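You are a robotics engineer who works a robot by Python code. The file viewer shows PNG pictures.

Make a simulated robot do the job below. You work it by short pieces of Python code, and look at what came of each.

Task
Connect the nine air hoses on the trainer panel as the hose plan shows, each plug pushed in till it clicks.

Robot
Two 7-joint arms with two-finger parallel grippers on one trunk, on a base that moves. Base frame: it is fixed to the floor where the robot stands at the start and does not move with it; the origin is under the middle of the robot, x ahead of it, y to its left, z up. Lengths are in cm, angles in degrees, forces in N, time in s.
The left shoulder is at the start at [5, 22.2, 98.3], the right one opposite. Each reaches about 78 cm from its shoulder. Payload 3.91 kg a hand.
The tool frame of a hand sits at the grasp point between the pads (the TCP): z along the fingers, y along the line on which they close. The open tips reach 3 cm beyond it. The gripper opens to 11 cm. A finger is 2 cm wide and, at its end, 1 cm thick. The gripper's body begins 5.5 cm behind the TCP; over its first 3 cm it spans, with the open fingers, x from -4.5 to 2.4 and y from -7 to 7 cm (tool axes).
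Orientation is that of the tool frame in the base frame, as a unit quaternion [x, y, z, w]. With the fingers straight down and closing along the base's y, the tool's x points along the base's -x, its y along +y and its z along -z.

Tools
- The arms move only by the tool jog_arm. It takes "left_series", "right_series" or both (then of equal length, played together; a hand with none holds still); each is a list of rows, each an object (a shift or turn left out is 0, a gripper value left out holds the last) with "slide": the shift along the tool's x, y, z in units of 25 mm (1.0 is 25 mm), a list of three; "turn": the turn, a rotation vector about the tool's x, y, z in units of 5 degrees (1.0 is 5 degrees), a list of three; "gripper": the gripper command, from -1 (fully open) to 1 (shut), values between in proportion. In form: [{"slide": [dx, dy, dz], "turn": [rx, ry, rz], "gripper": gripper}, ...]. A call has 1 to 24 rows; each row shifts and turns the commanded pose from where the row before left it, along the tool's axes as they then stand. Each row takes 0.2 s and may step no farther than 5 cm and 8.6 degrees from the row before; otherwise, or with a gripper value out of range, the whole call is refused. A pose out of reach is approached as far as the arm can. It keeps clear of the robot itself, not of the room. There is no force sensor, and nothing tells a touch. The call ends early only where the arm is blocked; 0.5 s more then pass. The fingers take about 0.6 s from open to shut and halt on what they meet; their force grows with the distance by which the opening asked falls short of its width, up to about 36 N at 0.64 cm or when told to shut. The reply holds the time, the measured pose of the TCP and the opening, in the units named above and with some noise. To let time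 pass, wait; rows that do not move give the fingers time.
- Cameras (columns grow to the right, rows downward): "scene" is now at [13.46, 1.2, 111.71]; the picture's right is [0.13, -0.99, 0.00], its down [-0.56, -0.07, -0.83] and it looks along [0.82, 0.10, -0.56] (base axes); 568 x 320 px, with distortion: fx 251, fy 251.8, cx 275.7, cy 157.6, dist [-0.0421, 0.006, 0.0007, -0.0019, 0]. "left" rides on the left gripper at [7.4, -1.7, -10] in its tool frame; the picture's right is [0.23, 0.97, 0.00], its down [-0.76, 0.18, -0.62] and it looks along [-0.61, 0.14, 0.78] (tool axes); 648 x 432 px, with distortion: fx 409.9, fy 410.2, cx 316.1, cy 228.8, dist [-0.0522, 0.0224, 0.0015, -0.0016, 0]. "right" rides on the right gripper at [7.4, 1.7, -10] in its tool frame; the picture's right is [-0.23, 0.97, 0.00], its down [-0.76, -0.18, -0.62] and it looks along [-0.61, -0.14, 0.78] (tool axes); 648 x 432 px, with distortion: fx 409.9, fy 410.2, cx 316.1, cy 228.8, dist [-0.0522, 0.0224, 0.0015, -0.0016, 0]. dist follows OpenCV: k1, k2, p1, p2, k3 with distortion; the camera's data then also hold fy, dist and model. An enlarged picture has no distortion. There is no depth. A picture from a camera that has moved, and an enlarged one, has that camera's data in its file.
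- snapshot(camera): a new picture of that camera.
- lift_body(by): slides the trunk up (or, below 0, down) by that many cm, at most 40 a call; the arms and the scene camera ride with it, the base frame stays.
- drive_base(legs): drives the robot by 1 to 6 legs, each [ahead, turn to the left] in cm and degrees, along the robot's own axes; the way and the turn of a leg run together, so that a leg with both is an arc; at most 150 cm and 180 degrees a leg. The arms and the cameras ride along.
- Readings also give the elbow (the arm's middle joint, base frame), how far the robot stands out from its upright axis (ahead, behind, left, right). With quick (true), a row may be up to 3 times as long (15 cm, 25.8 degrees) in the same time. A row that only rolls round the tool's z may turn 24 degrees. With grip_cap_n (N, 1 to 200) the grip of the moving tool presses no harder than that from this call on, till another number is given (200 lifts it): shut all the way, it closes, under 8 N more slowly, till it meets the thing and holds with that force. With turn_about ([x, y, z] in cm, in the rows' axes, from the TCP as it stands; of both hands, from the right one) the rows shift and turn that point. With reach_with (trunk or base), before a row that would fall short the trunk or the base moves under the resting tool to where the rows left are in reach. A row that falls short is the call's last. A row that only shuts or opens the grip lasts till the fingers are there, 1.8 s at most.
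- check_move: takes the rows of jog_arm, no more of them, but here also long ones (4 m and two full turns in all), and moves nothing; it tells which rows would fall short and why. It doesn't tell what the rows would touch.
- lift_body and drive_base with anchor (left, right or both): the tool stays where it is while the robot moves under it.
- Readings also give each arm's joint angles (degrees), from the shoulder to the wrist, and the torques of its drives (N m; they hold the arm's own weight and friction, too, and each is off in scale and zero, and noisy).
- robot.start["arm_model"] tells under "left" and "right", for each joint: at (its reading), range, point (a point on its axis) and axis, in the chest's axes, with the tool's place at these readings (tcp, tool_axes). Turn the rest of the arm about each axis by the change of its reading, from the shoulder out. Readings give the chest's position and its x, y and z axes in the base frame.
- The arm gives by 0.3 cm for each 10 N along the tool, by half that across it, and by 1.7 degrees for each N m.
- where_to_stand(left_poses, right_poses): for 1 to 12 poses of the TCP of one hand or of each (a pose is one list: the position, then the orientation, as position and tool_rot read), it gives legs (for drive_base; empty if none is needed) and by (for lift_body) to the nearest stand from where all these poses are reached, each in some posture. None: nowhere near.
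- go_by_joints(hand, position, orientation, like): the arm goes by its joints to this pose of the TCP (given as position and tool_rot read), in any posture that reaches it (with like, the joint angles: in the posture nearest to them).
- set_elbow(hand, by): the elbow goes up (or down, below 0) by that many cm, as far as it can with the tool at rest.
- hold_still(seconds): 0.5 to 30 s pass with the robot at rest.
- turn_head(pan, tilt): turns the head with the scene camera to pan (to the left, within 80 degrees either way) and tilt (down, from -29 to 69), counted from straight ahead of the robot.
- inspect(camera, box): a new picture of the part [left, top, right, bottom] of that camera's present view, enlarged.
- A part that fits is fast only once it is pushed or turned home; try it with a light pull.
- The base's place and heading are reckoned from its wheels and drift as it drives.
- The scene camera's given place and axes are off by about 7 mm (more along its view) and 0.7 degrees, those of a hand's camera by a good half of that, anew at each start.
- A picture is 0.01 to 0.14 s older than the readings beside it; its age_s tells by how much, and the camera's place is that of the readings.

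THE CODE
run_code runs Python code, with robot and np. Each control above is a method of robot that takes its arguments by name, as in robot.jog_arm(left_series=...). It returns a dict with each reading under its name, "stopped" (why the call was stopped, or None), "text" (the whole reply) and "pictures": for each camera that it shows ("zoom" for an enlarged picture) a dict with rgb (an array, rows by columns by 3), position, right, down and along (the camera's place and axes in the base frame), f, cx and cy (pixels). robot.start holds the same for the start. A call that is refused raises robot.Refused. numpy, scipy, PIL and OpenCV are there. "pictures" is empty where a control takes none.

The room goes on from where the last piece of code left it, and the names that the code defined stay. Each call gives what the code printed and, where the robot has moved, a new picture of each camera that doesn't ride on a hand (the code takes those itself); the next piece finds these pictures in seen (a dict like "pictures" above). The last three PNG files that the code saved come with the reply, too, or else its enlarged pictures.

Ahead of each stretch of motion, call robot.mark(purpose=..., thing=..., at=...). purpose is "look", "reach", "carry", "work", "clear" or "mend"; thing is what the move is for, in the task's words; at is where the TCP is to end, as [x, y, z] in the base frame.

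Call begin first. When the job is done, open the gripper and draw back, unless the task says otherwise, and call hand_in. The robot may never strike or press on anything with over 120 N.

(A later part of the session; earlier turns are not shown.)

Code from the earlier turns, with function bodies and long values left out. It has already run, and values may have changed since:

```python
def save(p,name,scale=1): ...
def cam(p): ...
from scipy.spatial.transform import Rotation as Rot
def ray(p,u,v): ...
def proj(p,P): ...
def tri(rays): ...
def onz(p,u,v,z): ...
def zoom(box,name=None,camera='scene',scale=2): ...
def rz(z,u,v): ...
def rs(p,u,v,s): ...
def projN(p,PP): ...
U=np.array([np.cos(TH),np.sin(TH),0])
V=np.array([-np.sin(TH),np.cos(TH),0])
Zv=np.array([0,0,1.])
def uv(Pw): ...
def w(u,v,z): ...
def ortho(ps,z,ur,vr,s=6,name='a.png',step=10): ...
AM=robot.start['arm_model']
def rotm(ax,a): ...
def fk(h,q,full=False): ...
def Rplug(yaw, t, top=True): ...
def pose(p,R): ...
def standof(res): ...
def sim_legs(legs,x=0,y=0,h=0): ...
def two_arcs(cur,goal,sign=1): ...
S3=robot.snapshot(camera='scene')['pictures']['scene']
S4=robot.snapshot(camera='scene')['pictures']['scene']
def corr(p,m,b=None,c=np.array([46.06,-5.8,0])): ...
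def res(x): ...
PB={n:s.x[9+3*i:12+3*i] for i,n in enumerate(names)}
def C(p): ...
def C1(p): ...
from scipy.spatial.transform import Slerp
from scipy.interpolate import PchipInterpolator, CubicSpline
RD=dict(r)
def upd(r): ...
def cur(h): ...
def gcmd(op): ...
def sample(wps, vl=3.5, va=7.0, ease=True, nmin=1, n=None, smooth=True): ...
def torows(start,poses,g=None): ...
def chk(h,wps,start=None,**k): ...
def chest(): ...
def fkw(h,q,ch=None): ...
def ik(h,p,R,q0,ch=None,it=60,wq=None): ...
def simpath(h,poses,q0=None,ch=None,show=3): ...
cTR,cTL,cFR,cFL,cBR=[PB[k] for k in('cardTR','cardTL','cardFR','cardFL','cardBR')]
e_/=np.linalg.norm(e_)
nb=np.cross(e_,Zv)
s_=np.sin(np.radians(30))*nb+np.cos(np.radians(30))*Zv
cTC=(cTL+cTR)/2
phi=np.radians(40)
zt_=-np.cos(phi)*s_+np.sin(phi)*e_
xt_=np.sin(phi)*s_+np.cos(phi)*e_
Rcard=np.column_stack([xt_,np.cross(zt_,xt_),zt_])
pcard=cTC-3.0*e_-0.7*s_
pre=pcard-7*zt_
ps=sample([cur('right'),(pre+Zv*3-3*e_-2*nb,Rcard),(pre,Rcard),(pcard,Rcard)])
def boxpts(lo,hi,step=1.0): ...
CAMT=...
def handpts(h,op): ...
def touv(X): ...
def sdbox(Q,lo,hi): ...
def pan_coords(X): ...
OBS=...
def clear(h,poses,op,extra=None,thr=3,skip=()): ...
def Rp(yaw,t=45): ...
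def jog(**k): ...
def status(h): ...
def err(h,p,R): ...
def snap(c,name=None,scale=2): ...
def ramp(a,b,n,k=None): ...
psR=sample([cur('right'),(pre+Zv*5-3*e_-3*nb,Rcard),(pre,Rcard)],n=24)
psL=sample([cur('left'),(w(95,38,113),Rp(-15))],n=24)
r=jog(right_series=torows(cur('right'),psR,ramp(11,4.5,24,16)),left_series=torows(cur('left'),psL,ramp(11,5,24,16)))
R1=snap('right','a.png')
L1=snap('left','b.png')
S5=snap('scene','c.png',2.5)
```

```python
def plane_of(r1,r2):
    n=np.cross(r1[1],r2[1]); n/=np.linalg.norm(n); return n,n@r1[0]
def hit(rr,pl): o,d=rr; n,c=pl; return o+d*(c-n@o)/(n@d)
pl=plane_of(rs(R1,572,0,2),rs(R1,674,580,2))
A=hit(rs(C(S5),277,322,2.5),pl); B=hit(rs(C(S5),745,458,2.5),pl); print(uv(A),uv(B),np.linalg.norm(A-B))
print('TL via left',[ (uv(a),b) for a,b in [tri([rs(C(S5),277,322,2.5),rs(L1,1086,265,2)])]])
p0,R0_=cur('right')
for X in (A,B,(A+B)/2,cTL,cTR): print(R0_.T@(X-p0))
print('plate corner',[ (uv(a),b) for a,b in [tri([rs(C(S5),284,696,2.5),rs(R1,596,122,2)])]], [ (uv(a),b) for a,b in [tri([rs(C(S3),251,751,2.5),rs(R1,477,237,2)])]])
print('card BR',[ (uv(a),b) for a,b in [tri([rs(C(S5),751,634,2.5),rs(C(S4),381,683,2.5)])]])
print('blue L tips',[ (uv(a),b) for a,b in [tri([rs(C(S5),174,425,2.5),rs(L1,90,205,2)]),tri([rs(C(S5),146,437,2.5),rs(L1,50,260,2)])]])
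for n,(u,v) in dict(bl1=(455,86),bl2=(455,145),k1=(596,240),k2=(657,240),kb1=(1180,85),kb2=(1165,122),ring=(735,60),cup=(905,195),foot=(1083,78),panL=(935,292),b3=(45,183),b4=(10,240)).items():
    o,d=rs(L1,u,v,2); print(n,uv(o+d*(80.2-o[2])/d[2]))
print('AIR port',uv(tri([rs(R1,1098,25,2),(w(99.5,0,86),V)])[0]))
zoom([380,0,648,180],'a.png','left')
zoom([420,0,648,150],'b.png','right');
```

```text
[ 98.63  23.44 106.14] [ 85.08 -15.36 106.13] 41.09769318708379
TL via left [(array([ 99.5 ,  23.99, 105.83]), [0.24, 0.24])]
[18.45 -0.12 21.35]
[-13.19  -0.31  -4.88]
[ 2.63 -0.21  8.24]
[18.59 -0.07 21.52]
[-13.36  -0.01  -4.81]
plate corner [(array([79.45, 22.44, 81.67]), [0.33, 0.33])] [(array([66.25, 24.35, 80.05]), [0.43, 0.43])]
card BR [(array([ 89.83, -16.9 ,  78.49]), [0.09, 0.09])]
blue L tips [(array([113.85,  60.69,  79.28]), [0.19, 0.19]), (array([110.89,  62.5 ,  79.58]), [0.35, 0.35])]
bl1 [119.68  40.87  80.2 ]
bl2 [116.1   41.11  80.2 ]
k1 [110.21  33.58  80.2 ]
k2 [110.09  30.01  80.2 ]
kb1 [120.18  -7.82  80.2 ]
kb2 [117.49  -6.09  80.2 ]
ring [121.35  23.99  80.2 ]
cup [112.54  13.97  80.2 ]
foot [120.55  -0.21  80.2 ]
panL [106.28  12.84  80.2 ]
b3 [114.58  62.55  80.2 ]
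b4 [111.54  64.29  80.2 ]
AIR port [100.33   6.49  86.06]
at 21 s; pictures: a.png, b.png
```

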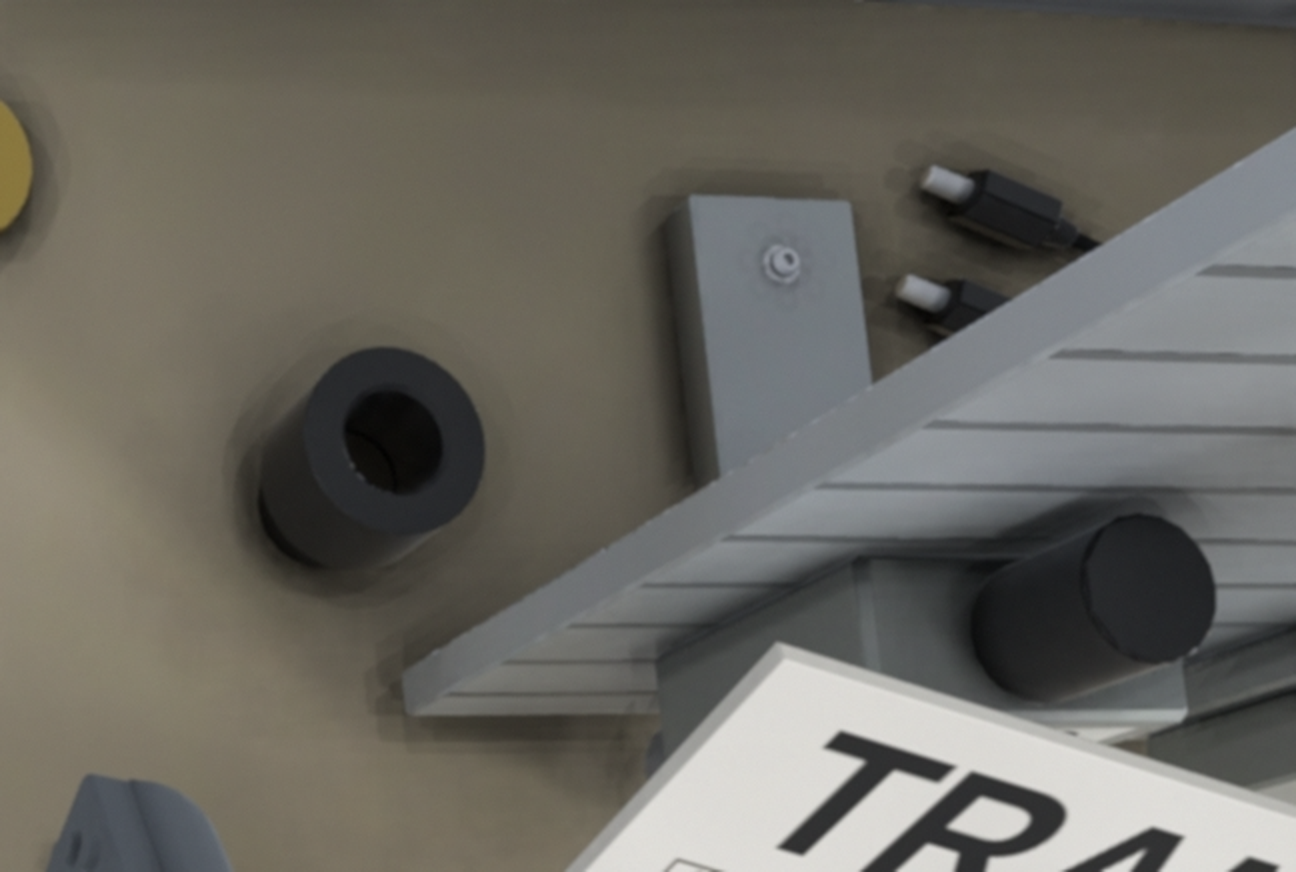

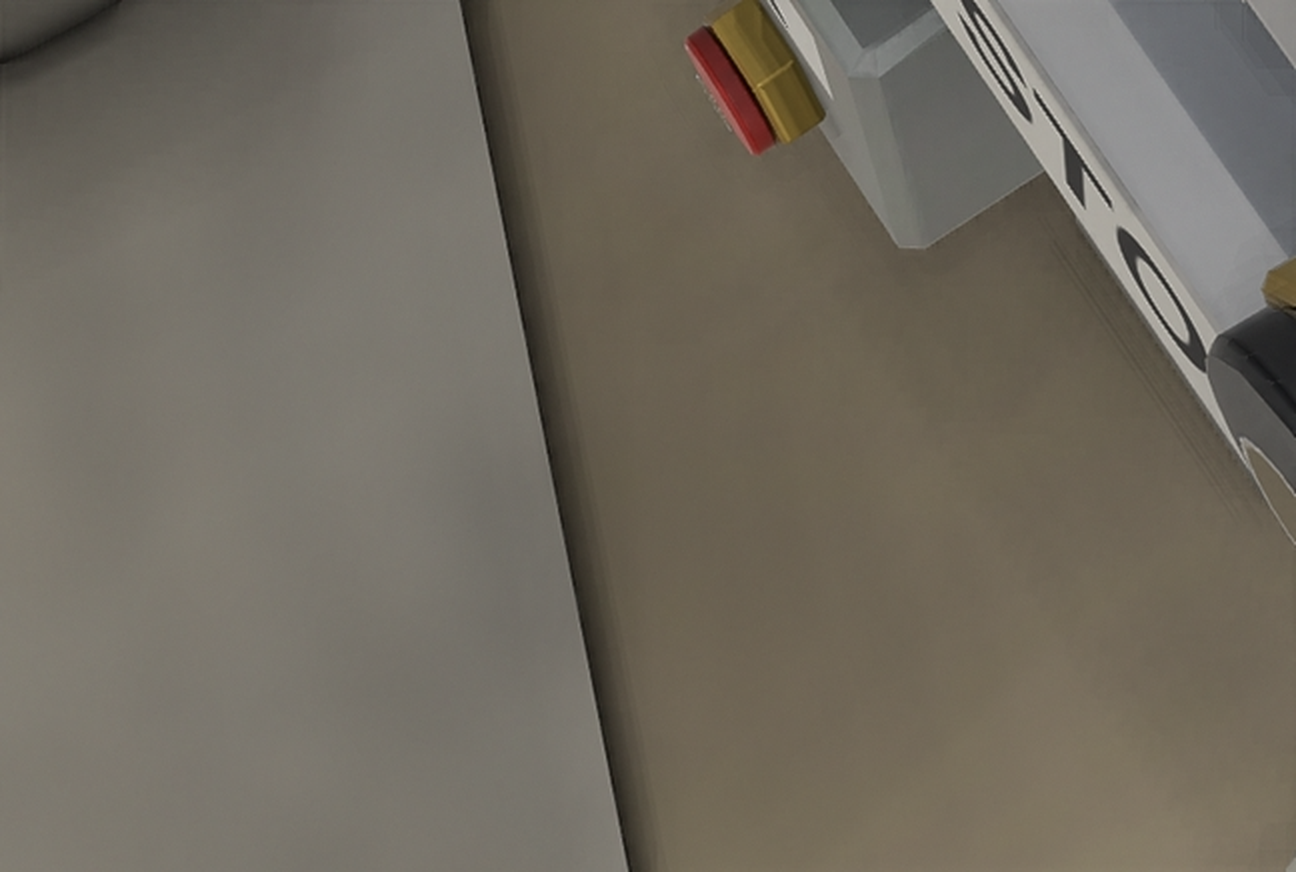

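```python
def move(h,wps,g=None,vl=3.5,va=7.0,ease=True,n=None,start=None,**k):
    st=start or cur(h); ps=sample([st]+list(wps),vl,va,ease,n=n)
    if callable(g): g=g(len(ps))
    rows=torows(st,ps,g)
    nchunk=int(np.ceil(len(rows)/24)); sz=int(np.ceil(len(rows)/nchunk))
    for i in range(0,len(rows),sz):
        r=jog(**{h+'_series':rows[i:i+sz]},**k)
        if r['stopped']: break
    return r
def grip(h,g,**k): return jog(**{h+'_series':[dict(gripper=g)]},**k)
robot.mark(purpose='reach', thing='card that blocks the panel', at=[float(a) for a in pcard])
r=move('right',[(pcard,Rcard)],g=gcmd(3.5),vl=2)
status('right'); print(err('right',pcard,Rcard))
if not r['stopped']:
    r=grip('right',1); status('right'); CARD_GRIP=cur('right'); tq0=RD['right_joint torques']
    robot.mark(purpose='carry', thing='card that blocks the panel', at=[float(a) for a in pcard+1.5*Zv])
    r=move('right',[(pcard+1.5*Zv,Rcard)],vl=0.6); status('right'); print(err('right',pcard+1.5*Zv,Rcard))
R2=snap('right','a.png'); L2=snap('left','b.png'); S6=snap('scene','c.png',2.5)
```

```text
right tcp [ 90.65   1.34 105.11] op 3.51 q [95.0, 2.2, -104.2, 65.9, -38.4, 46.0, -17.6] elbow [ 78. -37. 123.] tq [18.57, 1.0, 4.41, -2.01, 0.77, -0.54, 0.03] t 22.3
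(array([-0.02, -0.01, -0.25]), array([0.12, 0.38, 0.14]))
right tcp [ 90.65   1.34 105.14] op 0.29 q [95.0, 2.2, -104.2, 65.9, -38.4, 46.0, -17.6] elbow [ 78. -37. 123.] tq [18.78, 1.35, 4.08, -1.78, 0.71, -0.78, 0.12] t 22.8
right tcp [ 90.71   1.25 106.92] op 0.3 q [96.9, 2.0, -103.4, 65.6, -38.0, 48.1, -16.7] elbow [ 79. -37. 123.] tq [20.46, 1.46, 5.29, -2.18, 1.32, -0.96, 0.12] t 24.8
(array([ 0.04, -0.11,  0.06]), array([-0.  , -0.25, -0.29]))
at 25 s; pictures: scene, a.png, b.png, c.png
```

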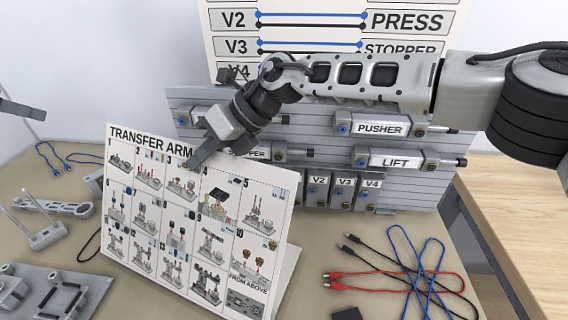

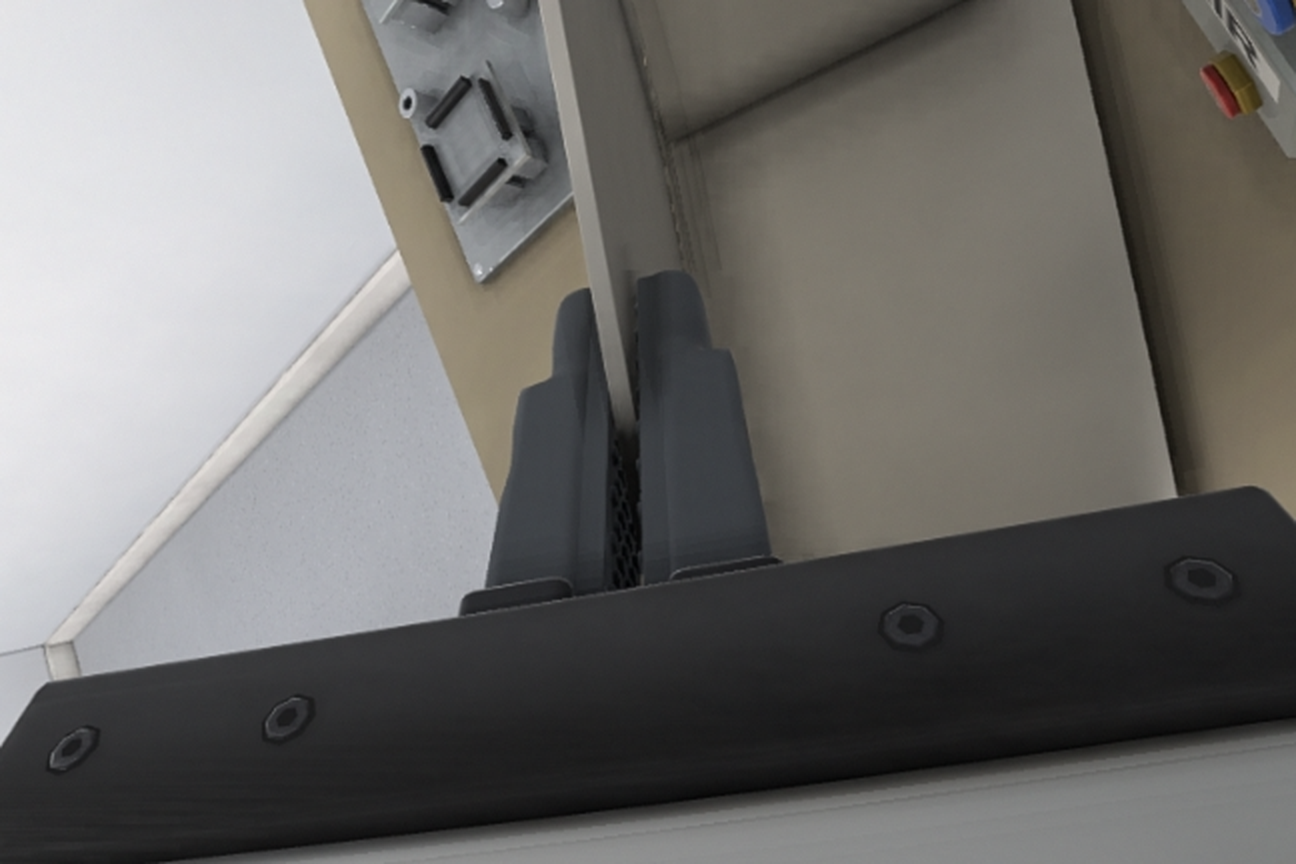

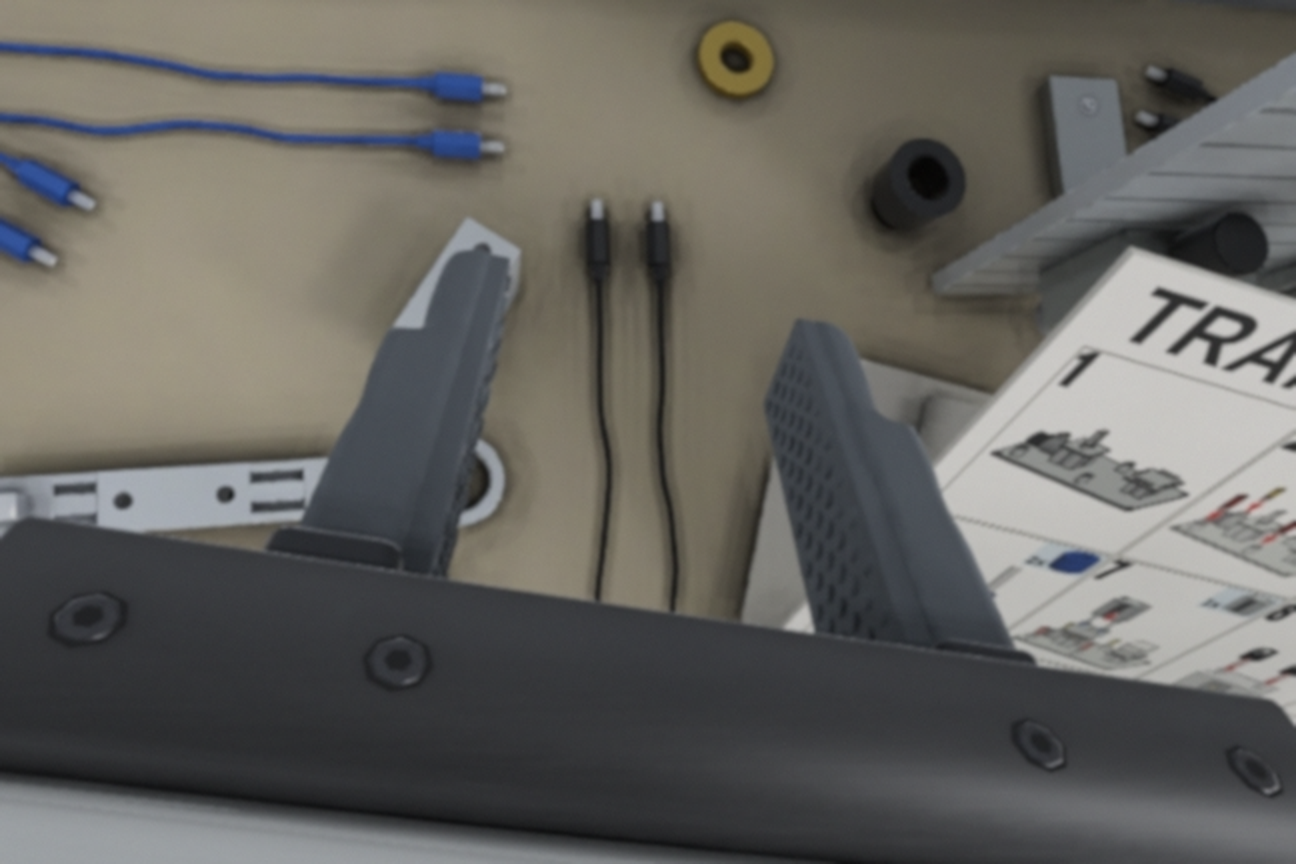

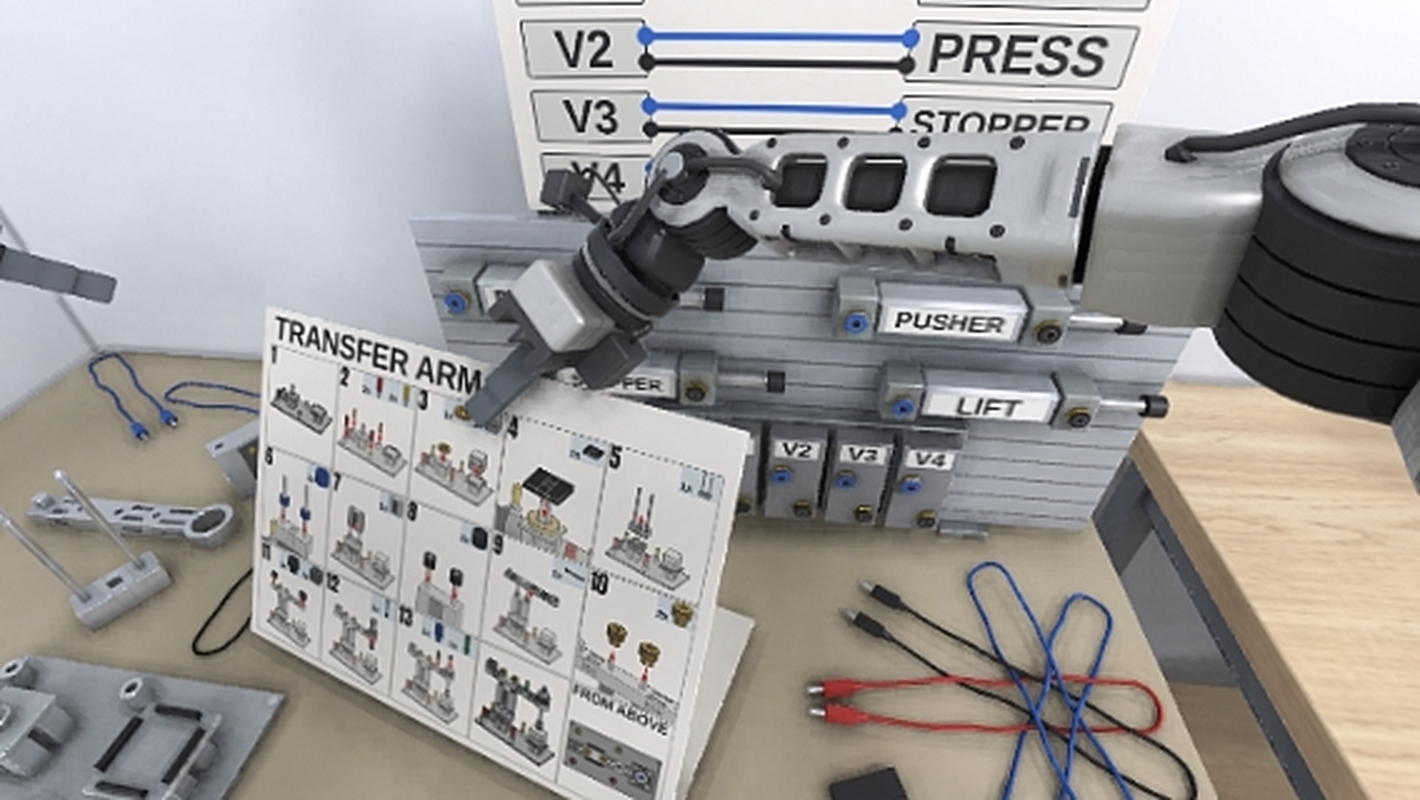

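```python
pg,Rg=CARD_GRIP
F0=(cFL+cFR)/2; F0[2]=79.5
cw=[F0+a*e_+b*s_ for a in np.linspace(-21,21,22) for b in np.linspace(0,30.3,12)]+[F0+a*e_+b*nb for a in np.linspace(-21,21,22) for b in np.linspace(0,19,8)]
CARDPTS=(np.array(cw)-pg)@Rg
def Rz(a): return rotm([0,0,1],np.radians(a))
def segd(X,a,b):
    t=np.clip((X-a)@(b-a)/((b-a)@(b-a)),0,1); return np.linalg.norm(X-a-np.outer(t,b-a),axis=1).min()
cardway=[(w(88,-1,112),Rcard),(w(83.5,-12,116),Rcard),(w(81,-40,116.5),Rz(-8)@Rcard),(w(73,-63,116.5),Rz(-38)@Rcard),(w(75,-73.5,116.5),Rz(-70)@Rcard),(w(88,-76,116),Rz(-73.5)@Rcard),(w(96.5,-76.3,114.8),Rz(-73.5)@Rcard)]
ps=sample([cur('right')]+cardway,vl=3.2,va=5.5); print(len(ps))
o=simpath('right',ps,show=4)
print(clear('right',ps,0.5,CARDPTS,thr=4))
for i in range(0,len(ps),4):
    X=CARDPTS@ps[i][1].T+ps[i][0]; pts=o[i][2]; Q=touv(X)
    print(i,'upper %.1f fore %.1f'%(segd(X,pts[1],pts[3]),segd(X,pts[3],pts[5])),'trunk',np.hypot(Q[:,0]-43.7,Q[:,1]+16).min().round(1),Q.min(0),Q.max(0))
print(chk('right',cardway)['text'])
```

```text
37
3 [ 108.   17. -103.   88.  -37.   46.   -8.] err 0.00 elbow [ 77. -44. 129.] wrist [ 89. -19. 127.]
7 [ 114.   41. -104.  107.  -37.   51.   -8.] err 0.00 elbow [ 71. -56. 130.] wrist [ 85. -31. 129.]
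11 [ 116.   63. -105.  111.  -37.   64.  -16.] err 0.00 elbow [ 63. -63. 127.] wrist [ 84. -43. 129.]
15 [ 119.   81. -105.  107.  -38.   80.  -23.] err 0.00 elbow [ 55. -67. 123.] wrist [ 81. -56. 129.]
19 [ 123.  101. -101.  103.  -45.   94.  -21.] err 0.00 elbow [ 46. -67. 118.] wrist [ 72. -68. 129.]
23 [125. 110. -94.  92. -53. 101. -20.] err 0.00 elbow [ 42. -66. 116.] wrist [ 65. -77. 129.]
27 [124. 110. -91.  83. -62.  95. -13.] err 0.00 elbow [ 42. -66. 116.] wrist [ 63. -81. 129.]
31 [ 123.   97. -100.   70.  -62.   81.  -11.] err 0.00 elbow [ 48. -68. 119.] wrist [ 71. -82. 129.]
35 [ 110.   69. -107.   35.  -44.   75.  -25.] err 0.01 elbow [ 61. -65. 124.] wrist [ 83. -83. 128.]
36 [ 108.   66. -107.   29.  -42.   76.  -27.] err 0.00 elbow [ 62. -64. 124.] wrist [ 84. -83. 127.]
{('body', 'press'): (2.6, 0), ('load', 'valves'): (2.8, 17), ('load', 'table'): (3.4, 0), ('load', 'blocks'): (0.2, 36), ('load', 'bench'): (3.7, 36)}
0 upper 27.3 fore 13.7 trunk 27.1 [ 70.45 -17.69  82.78] [101.79  28.17 109.29]
4 upper 25.9 fore 13.7 trunk 21.9 [ 65.29 -26.06  89.51] [ 96.76  19.81 115.93]
8 upper 22.2 fore 13.1 trunk 23.1 [ 62.48 -38.2   90.51] [ 95.28   7.82 116.92]
12 upper 20.5 fore 11.5 trunk 27.2 [ 61.3  -50.72  90.72] [ 96.05  -4.63 117.13]
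16 upper 19.0 fore 9.5 trunk 31.3 [ 57.6  -62.54  90.75] [ 96.35 -16.95 117.16]
20 upper 16.1 fore 7.2 trunk 37.2 [ 51.66 -72.86  90.75] [ 95.66 -30.74 117.16]
24 upper 14.7 fore 6.4 trunk 43.8 [ 50.3  -78.32  90.75] [ 96.4  -44.16 117.16]
28 upper 16.3 fore 6.9 trunk 45.4 [ 56.39 -78.53  90.75] [ 99.01 -58.1  117.16]
32 upper 20.3 fore 9.8 trunk 51.5 [ 68.74 -81.07  90.32] [111.35 -60.66 116.73]
36 upper 22.0 fore 11.0 trunk 57.3 [ 78.36 -81.69  89.05] [121.07 -61.07 115.46]
every row is in reach
at 25 s; pictures: scene
```

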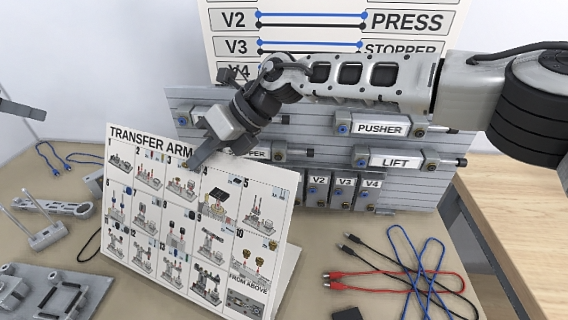

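```python
cardway[-1]=(w(96.8,-76.3,115.6),Rz(-73.5)@Rcard)
ps=sample([cur('right')]+cardway,vl=3.2,va=5.5)
rows=torows(cur('right'),ps)
robot.mark(purpose='carry', thing='card that blocks the panel', at=[float(a) for a in w(96.8,-76.3,111)])
r=jog(right_series=rows[:17]); status('right'); print(err('right',*ps[16]))
def foreclear(ps):
    o=simpath('right',ps,show=0)
    return min(segd(CARDPTS@ps[i][1].T+ps[i][0],o[i][2][3],o[i][2][5]) for i in range(len(ps)))
fc=foreclear(ps[17:]); print('fore',fc)
if fc>7 and not r['stopped']:
    r=jog(right_series=rows[17:]); status('right'); print(err('right',*ps[-1]))
    upd(robot.turn_head(pan=-38, tilt=42))
R2=snap('right','a.png'); S6=snap('scene','c.png',2.5)
```

```text
right tcp [ 79.32 -45.34 116.57] op 0.3 q [119.6, 87.5, -103.7, 107.4, -39.9, 83.4, -21.1] elbow [ 52. -67. 121.] tq [8.96, -3.07, 5.05, -1.53, 1.56, -0.86, 0.15] t 28.7
(array([-0.22, -0.21,  0.07]), array([0.24, 0.01, 0.29]))
fore 6.47477348531366
at 29 s; pictures: scene, a.png, c.png
```

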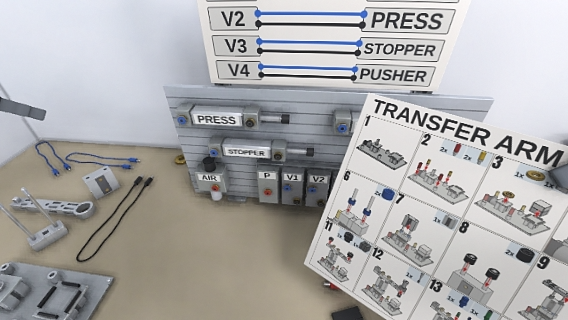

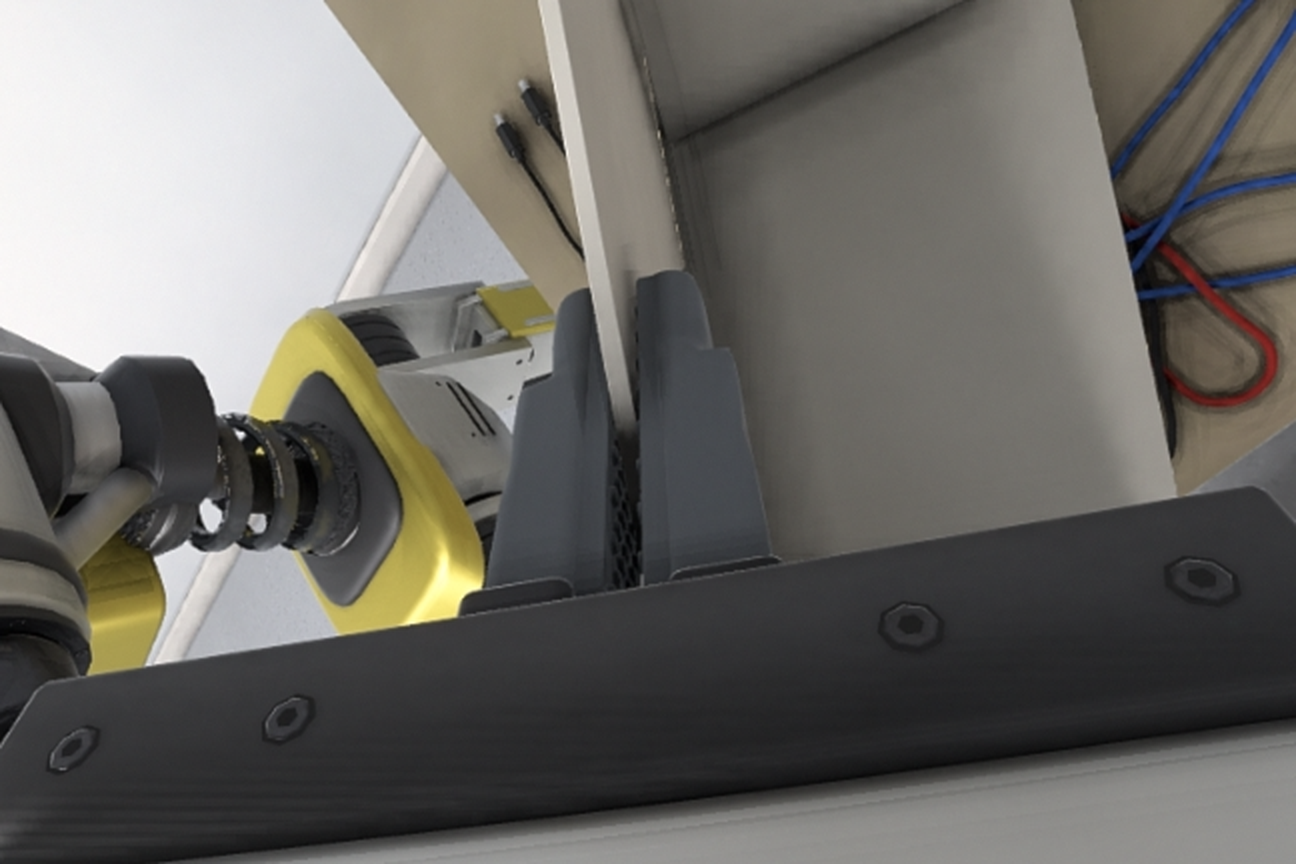

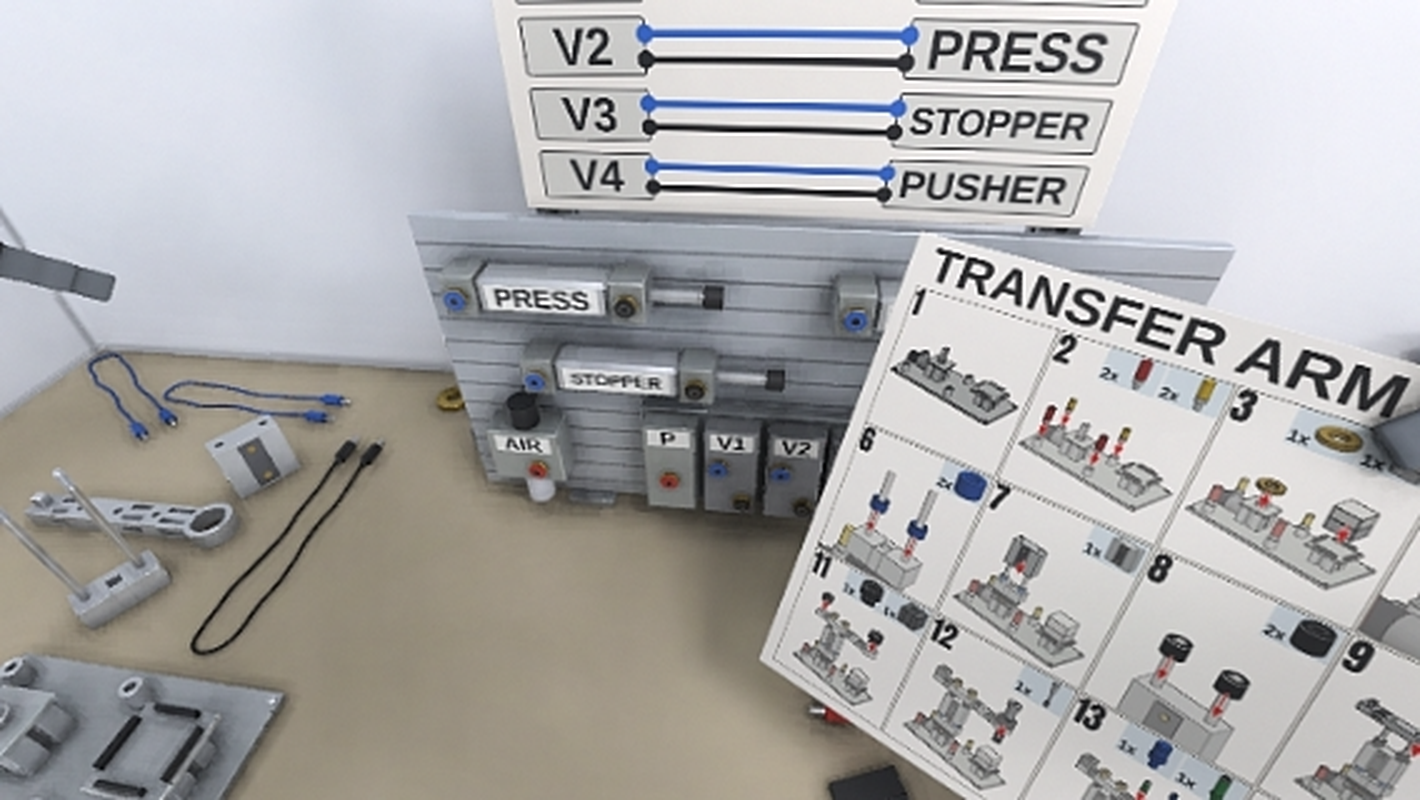

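```python
upd(robot.set_elbow(hand='right',by=5)); status('right')
ps2=ps[17:]
fc=foreclear(ps2); print('fore',fc)
if fc>7:
    r=jog(right_series=torows(cur('right'),ps2)); status('right'); print(err('right',*ps[-1]))
    upd(robot.turn_head(pan=-38, tilt=42))
R2=snap('right','a.png'); S7=snap('scene','c.png',2.5)
```

```text
right tcp [ 79.37 -45.32 116.56] op 0.3 q [121.3, 87.5, -105.8, 107.6, -40.2, 82.9, -21.4] elbow [ 52. -67. 122.] tq [9.19, -2.68, 4.75, -1.42, 1.8, -0.73, 0.11] t 29.8
fore 6.260778430837849
at 30 s; pictures: scene, a.png, c.png
```

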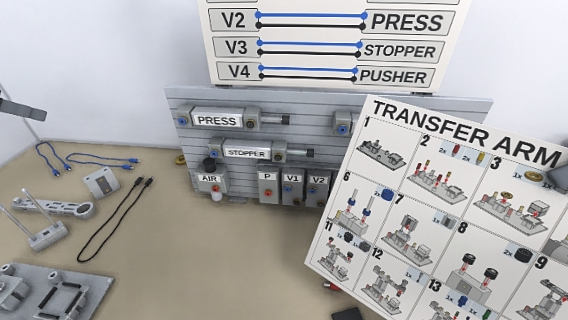

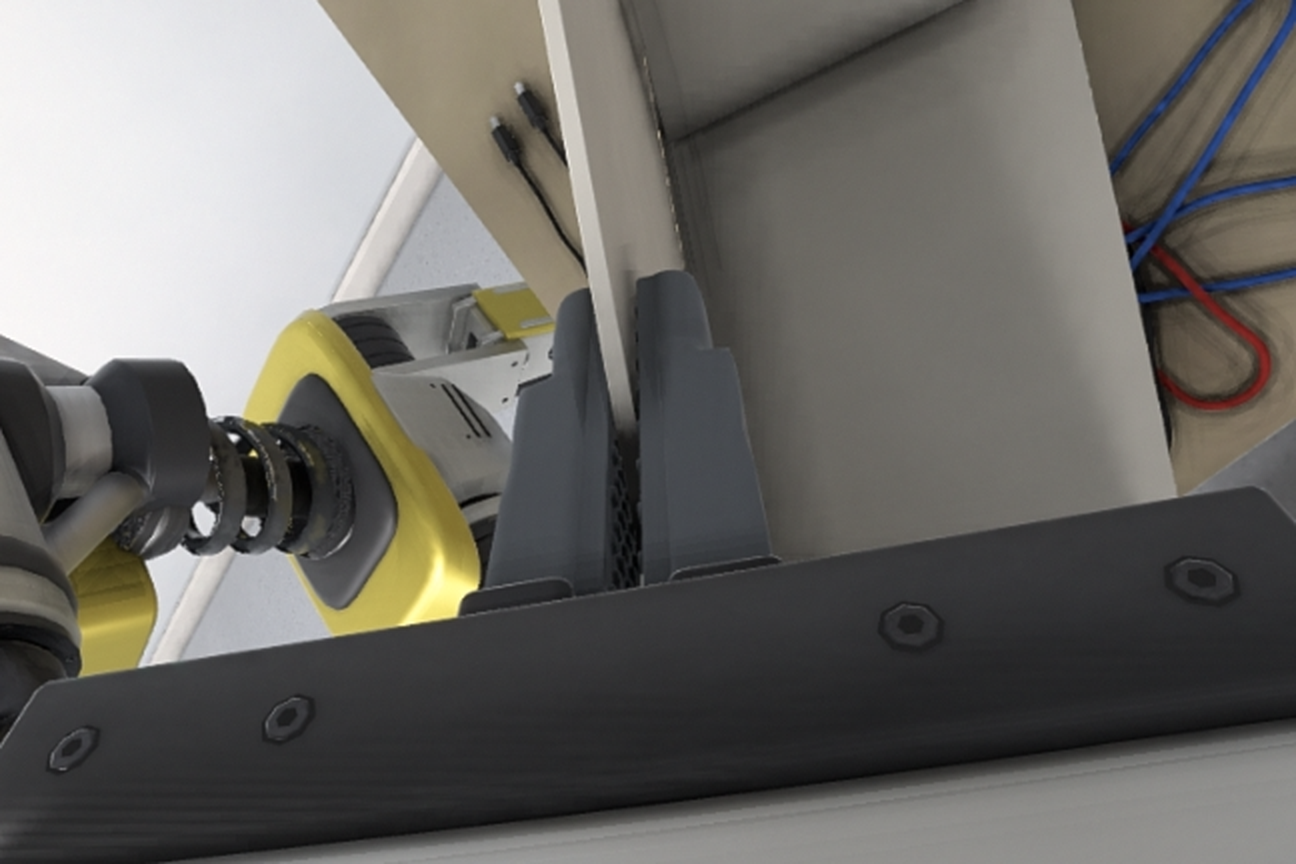

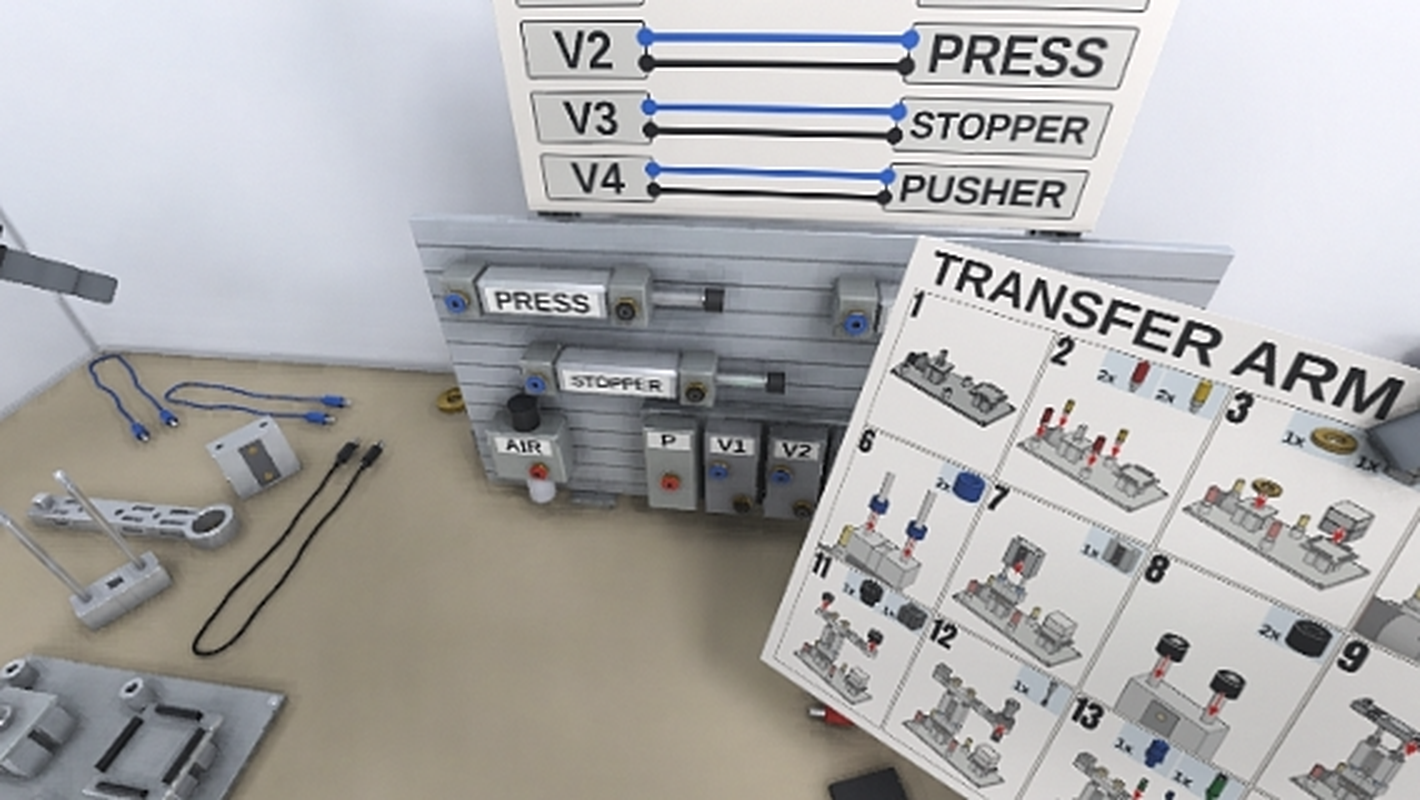

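```python
r=jog(right_series=torows(cur('right'),ps2)); status('right'); print(err('right',*ps[-1]))
upd(robot.turn_head(pan=-38, tilt=42))
R2=snap('right','a.png'); S7=snap('scene','c.png',2.5)
```

```text
right tcp [ 96.78 -76.01 115.52] op 0.3 q [105.5, 65.1, -99.4, 28.0, -46.7, 77.9, -25.6] elbow [ 63. -64. 124.] tq [14.96, -1.8, 3.15, -0.15, 1.69, -0.77, 0.15] t 34.1
(array([-0.02,  0.29, -0.08]), array([ 0.21, -0.11,  0.08]))
at 36 s; pictures: scene, a.png, c.png
```

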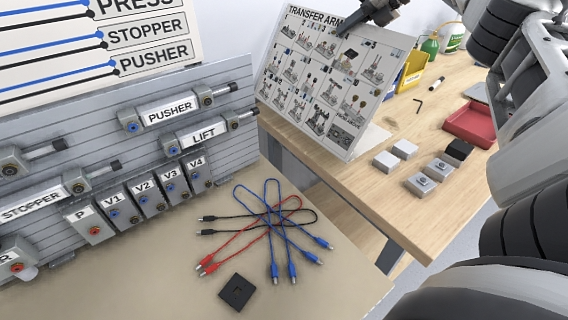

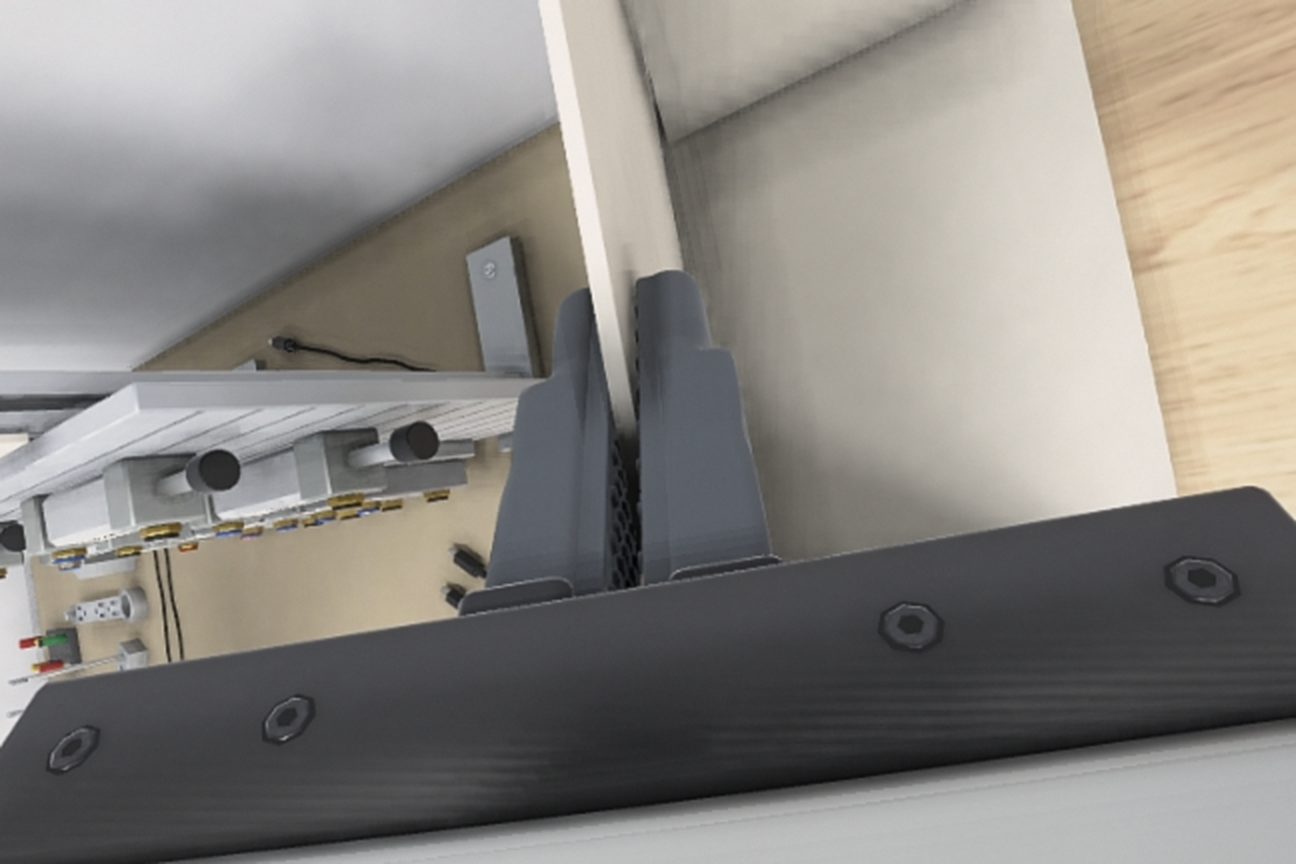

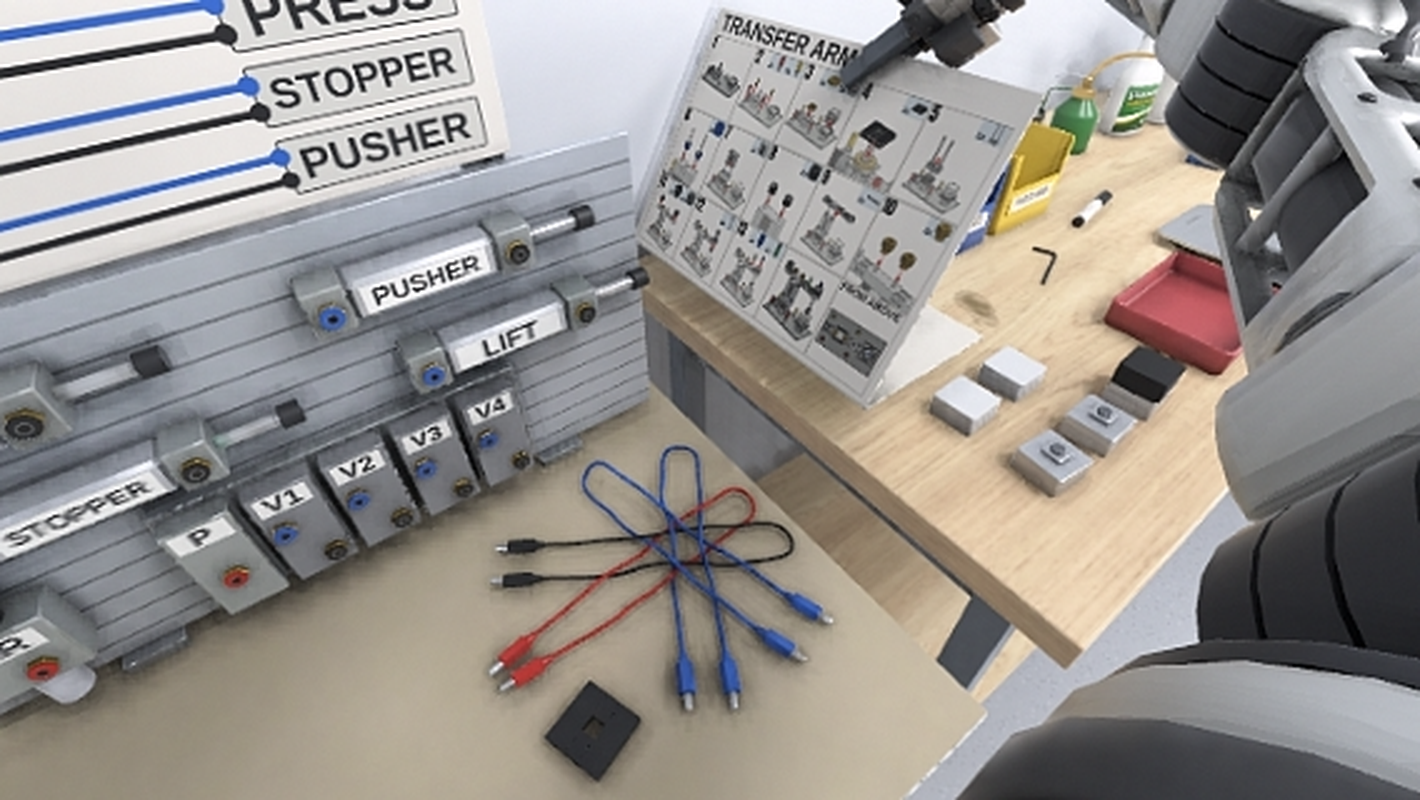

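```python
def oz(p,u,v,s,z): o,d=rs(p,u,v,s); return uv(o+d*(z-o[2])/d[2])
c7=C(S7)
print('foot',oz(c7,866,407,2.5,89.8),oz(c7,981,337,2.5,89.8))
X=touv(CARDPTS@cur('right')[1].T+cur('right')[0]); print(X.min(0),X.max(0))
print('block top',oz(c7,930,398,2.5,87.9),oz(c7,962,375,2.5,87.9),oz(c7,1008,346,2.5,87.9))
print('table back',oz(R2,130,370,2,79.4),oz(R2,558,125,2,79.4))
print('foot R end',oz(R2,467,253,2,80.8),oz(R2,510,236,2,80.8))
print('hidden hose',[oz(R2,*a,2,79.8) for a in[(283,343),(330,355),(385,361),(432,370)]])
print('panel TR back/front',oz(R2,133,383,2,112),oz(R2,137,412,2,112))
print(uv(tri([rs(c7,627,131,2.5),rs(R2,137,412,2)])[0]))
print('lift k',uv(tri([rs(c7,587,314,2.5),rs(R2,345,516,2)])[0]))
```

```text
foot [ 79.7  -61.74  89.8 ] [ 78.87 -80.37  89.8 ]
[ 78.66 -81.49  89.77] [121.33 -60.96 116.03]
block top [ 77.45 -69.73  87.9 ] [ 77.44 -75.46  87.9 ] [ 77.01 -83.93  87.9 ]
table back [129.51  36.15  79.4 ] [125.15 -47.16  79.4 ]
foot R end [118.96 -36.39  80.8 ] [118.44 -41.43  80.8 ]
hidden hose [array([120.9 ,  -5.08,  79.8 ]), array([117.19, -13.28,  79.8 ]), array([114.12, -21.86,  79.8 ]), array([111.49, -28.19,  79.8 ])]
panel TR back/front [104.98 -48.92 112.  ] [103.79 -48.86 112.  ]
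[102.99 -51.5  112.63]
lift k [ 98.62 -42.73  99.4 ]
at 36 s; pictures: none, as the robot has not moved
```

```python
Rb_=Rz(-73.5)@Rcard
tgt=w(97.0,-76.2,111.4)
r=move('right',[(tgt,Rb_)],vl=1.5); status('right'); print(err('right',tgt,Rb_))
za=zoom([300,100,420,190],'a.png'); Ra=snap('right')
tgt=w(97.0,-76.2,110.7)
r=move('right',[(tgt,Rb_)],vl=0.4); status('right'); print(err('right',tgt,Rb_))
zb=zoom([300,100,420,190],'b.png'); Rb2=snap('right','c.png')
```

```text
right tcp [ 97.13 -76.07 111.49] op 0.3 q [100.0, 66.9, -101.4, 31.3, -41.0, 72.4, -28.7] elbow [ 62. -64. 123.] tq [13.93, -1.22, 3.52, -0.85, 1.76, -0.7, 0.14] t 36.9
(array([0.13, 0.13, 0.09]), array([ 0.17,  0.1 , -0.12]))
right tcp [ 96.95 -76.   111.16] op 0.3 q [99.2, 67.2, -101.2, 31.6, -40.6, 71.7, -28.9] elbow [ 62. -65. 123.] tq [10.01, -0.16, 1.42, -1.2, 0.32, -0.3, 0.29] t 37.8
(array([-0.05,  0.2 ,  0.46]), array([0.1 , 0.27, 0.05]))
at 38 s; pictures: scene, a.png, b.png, c.png
```

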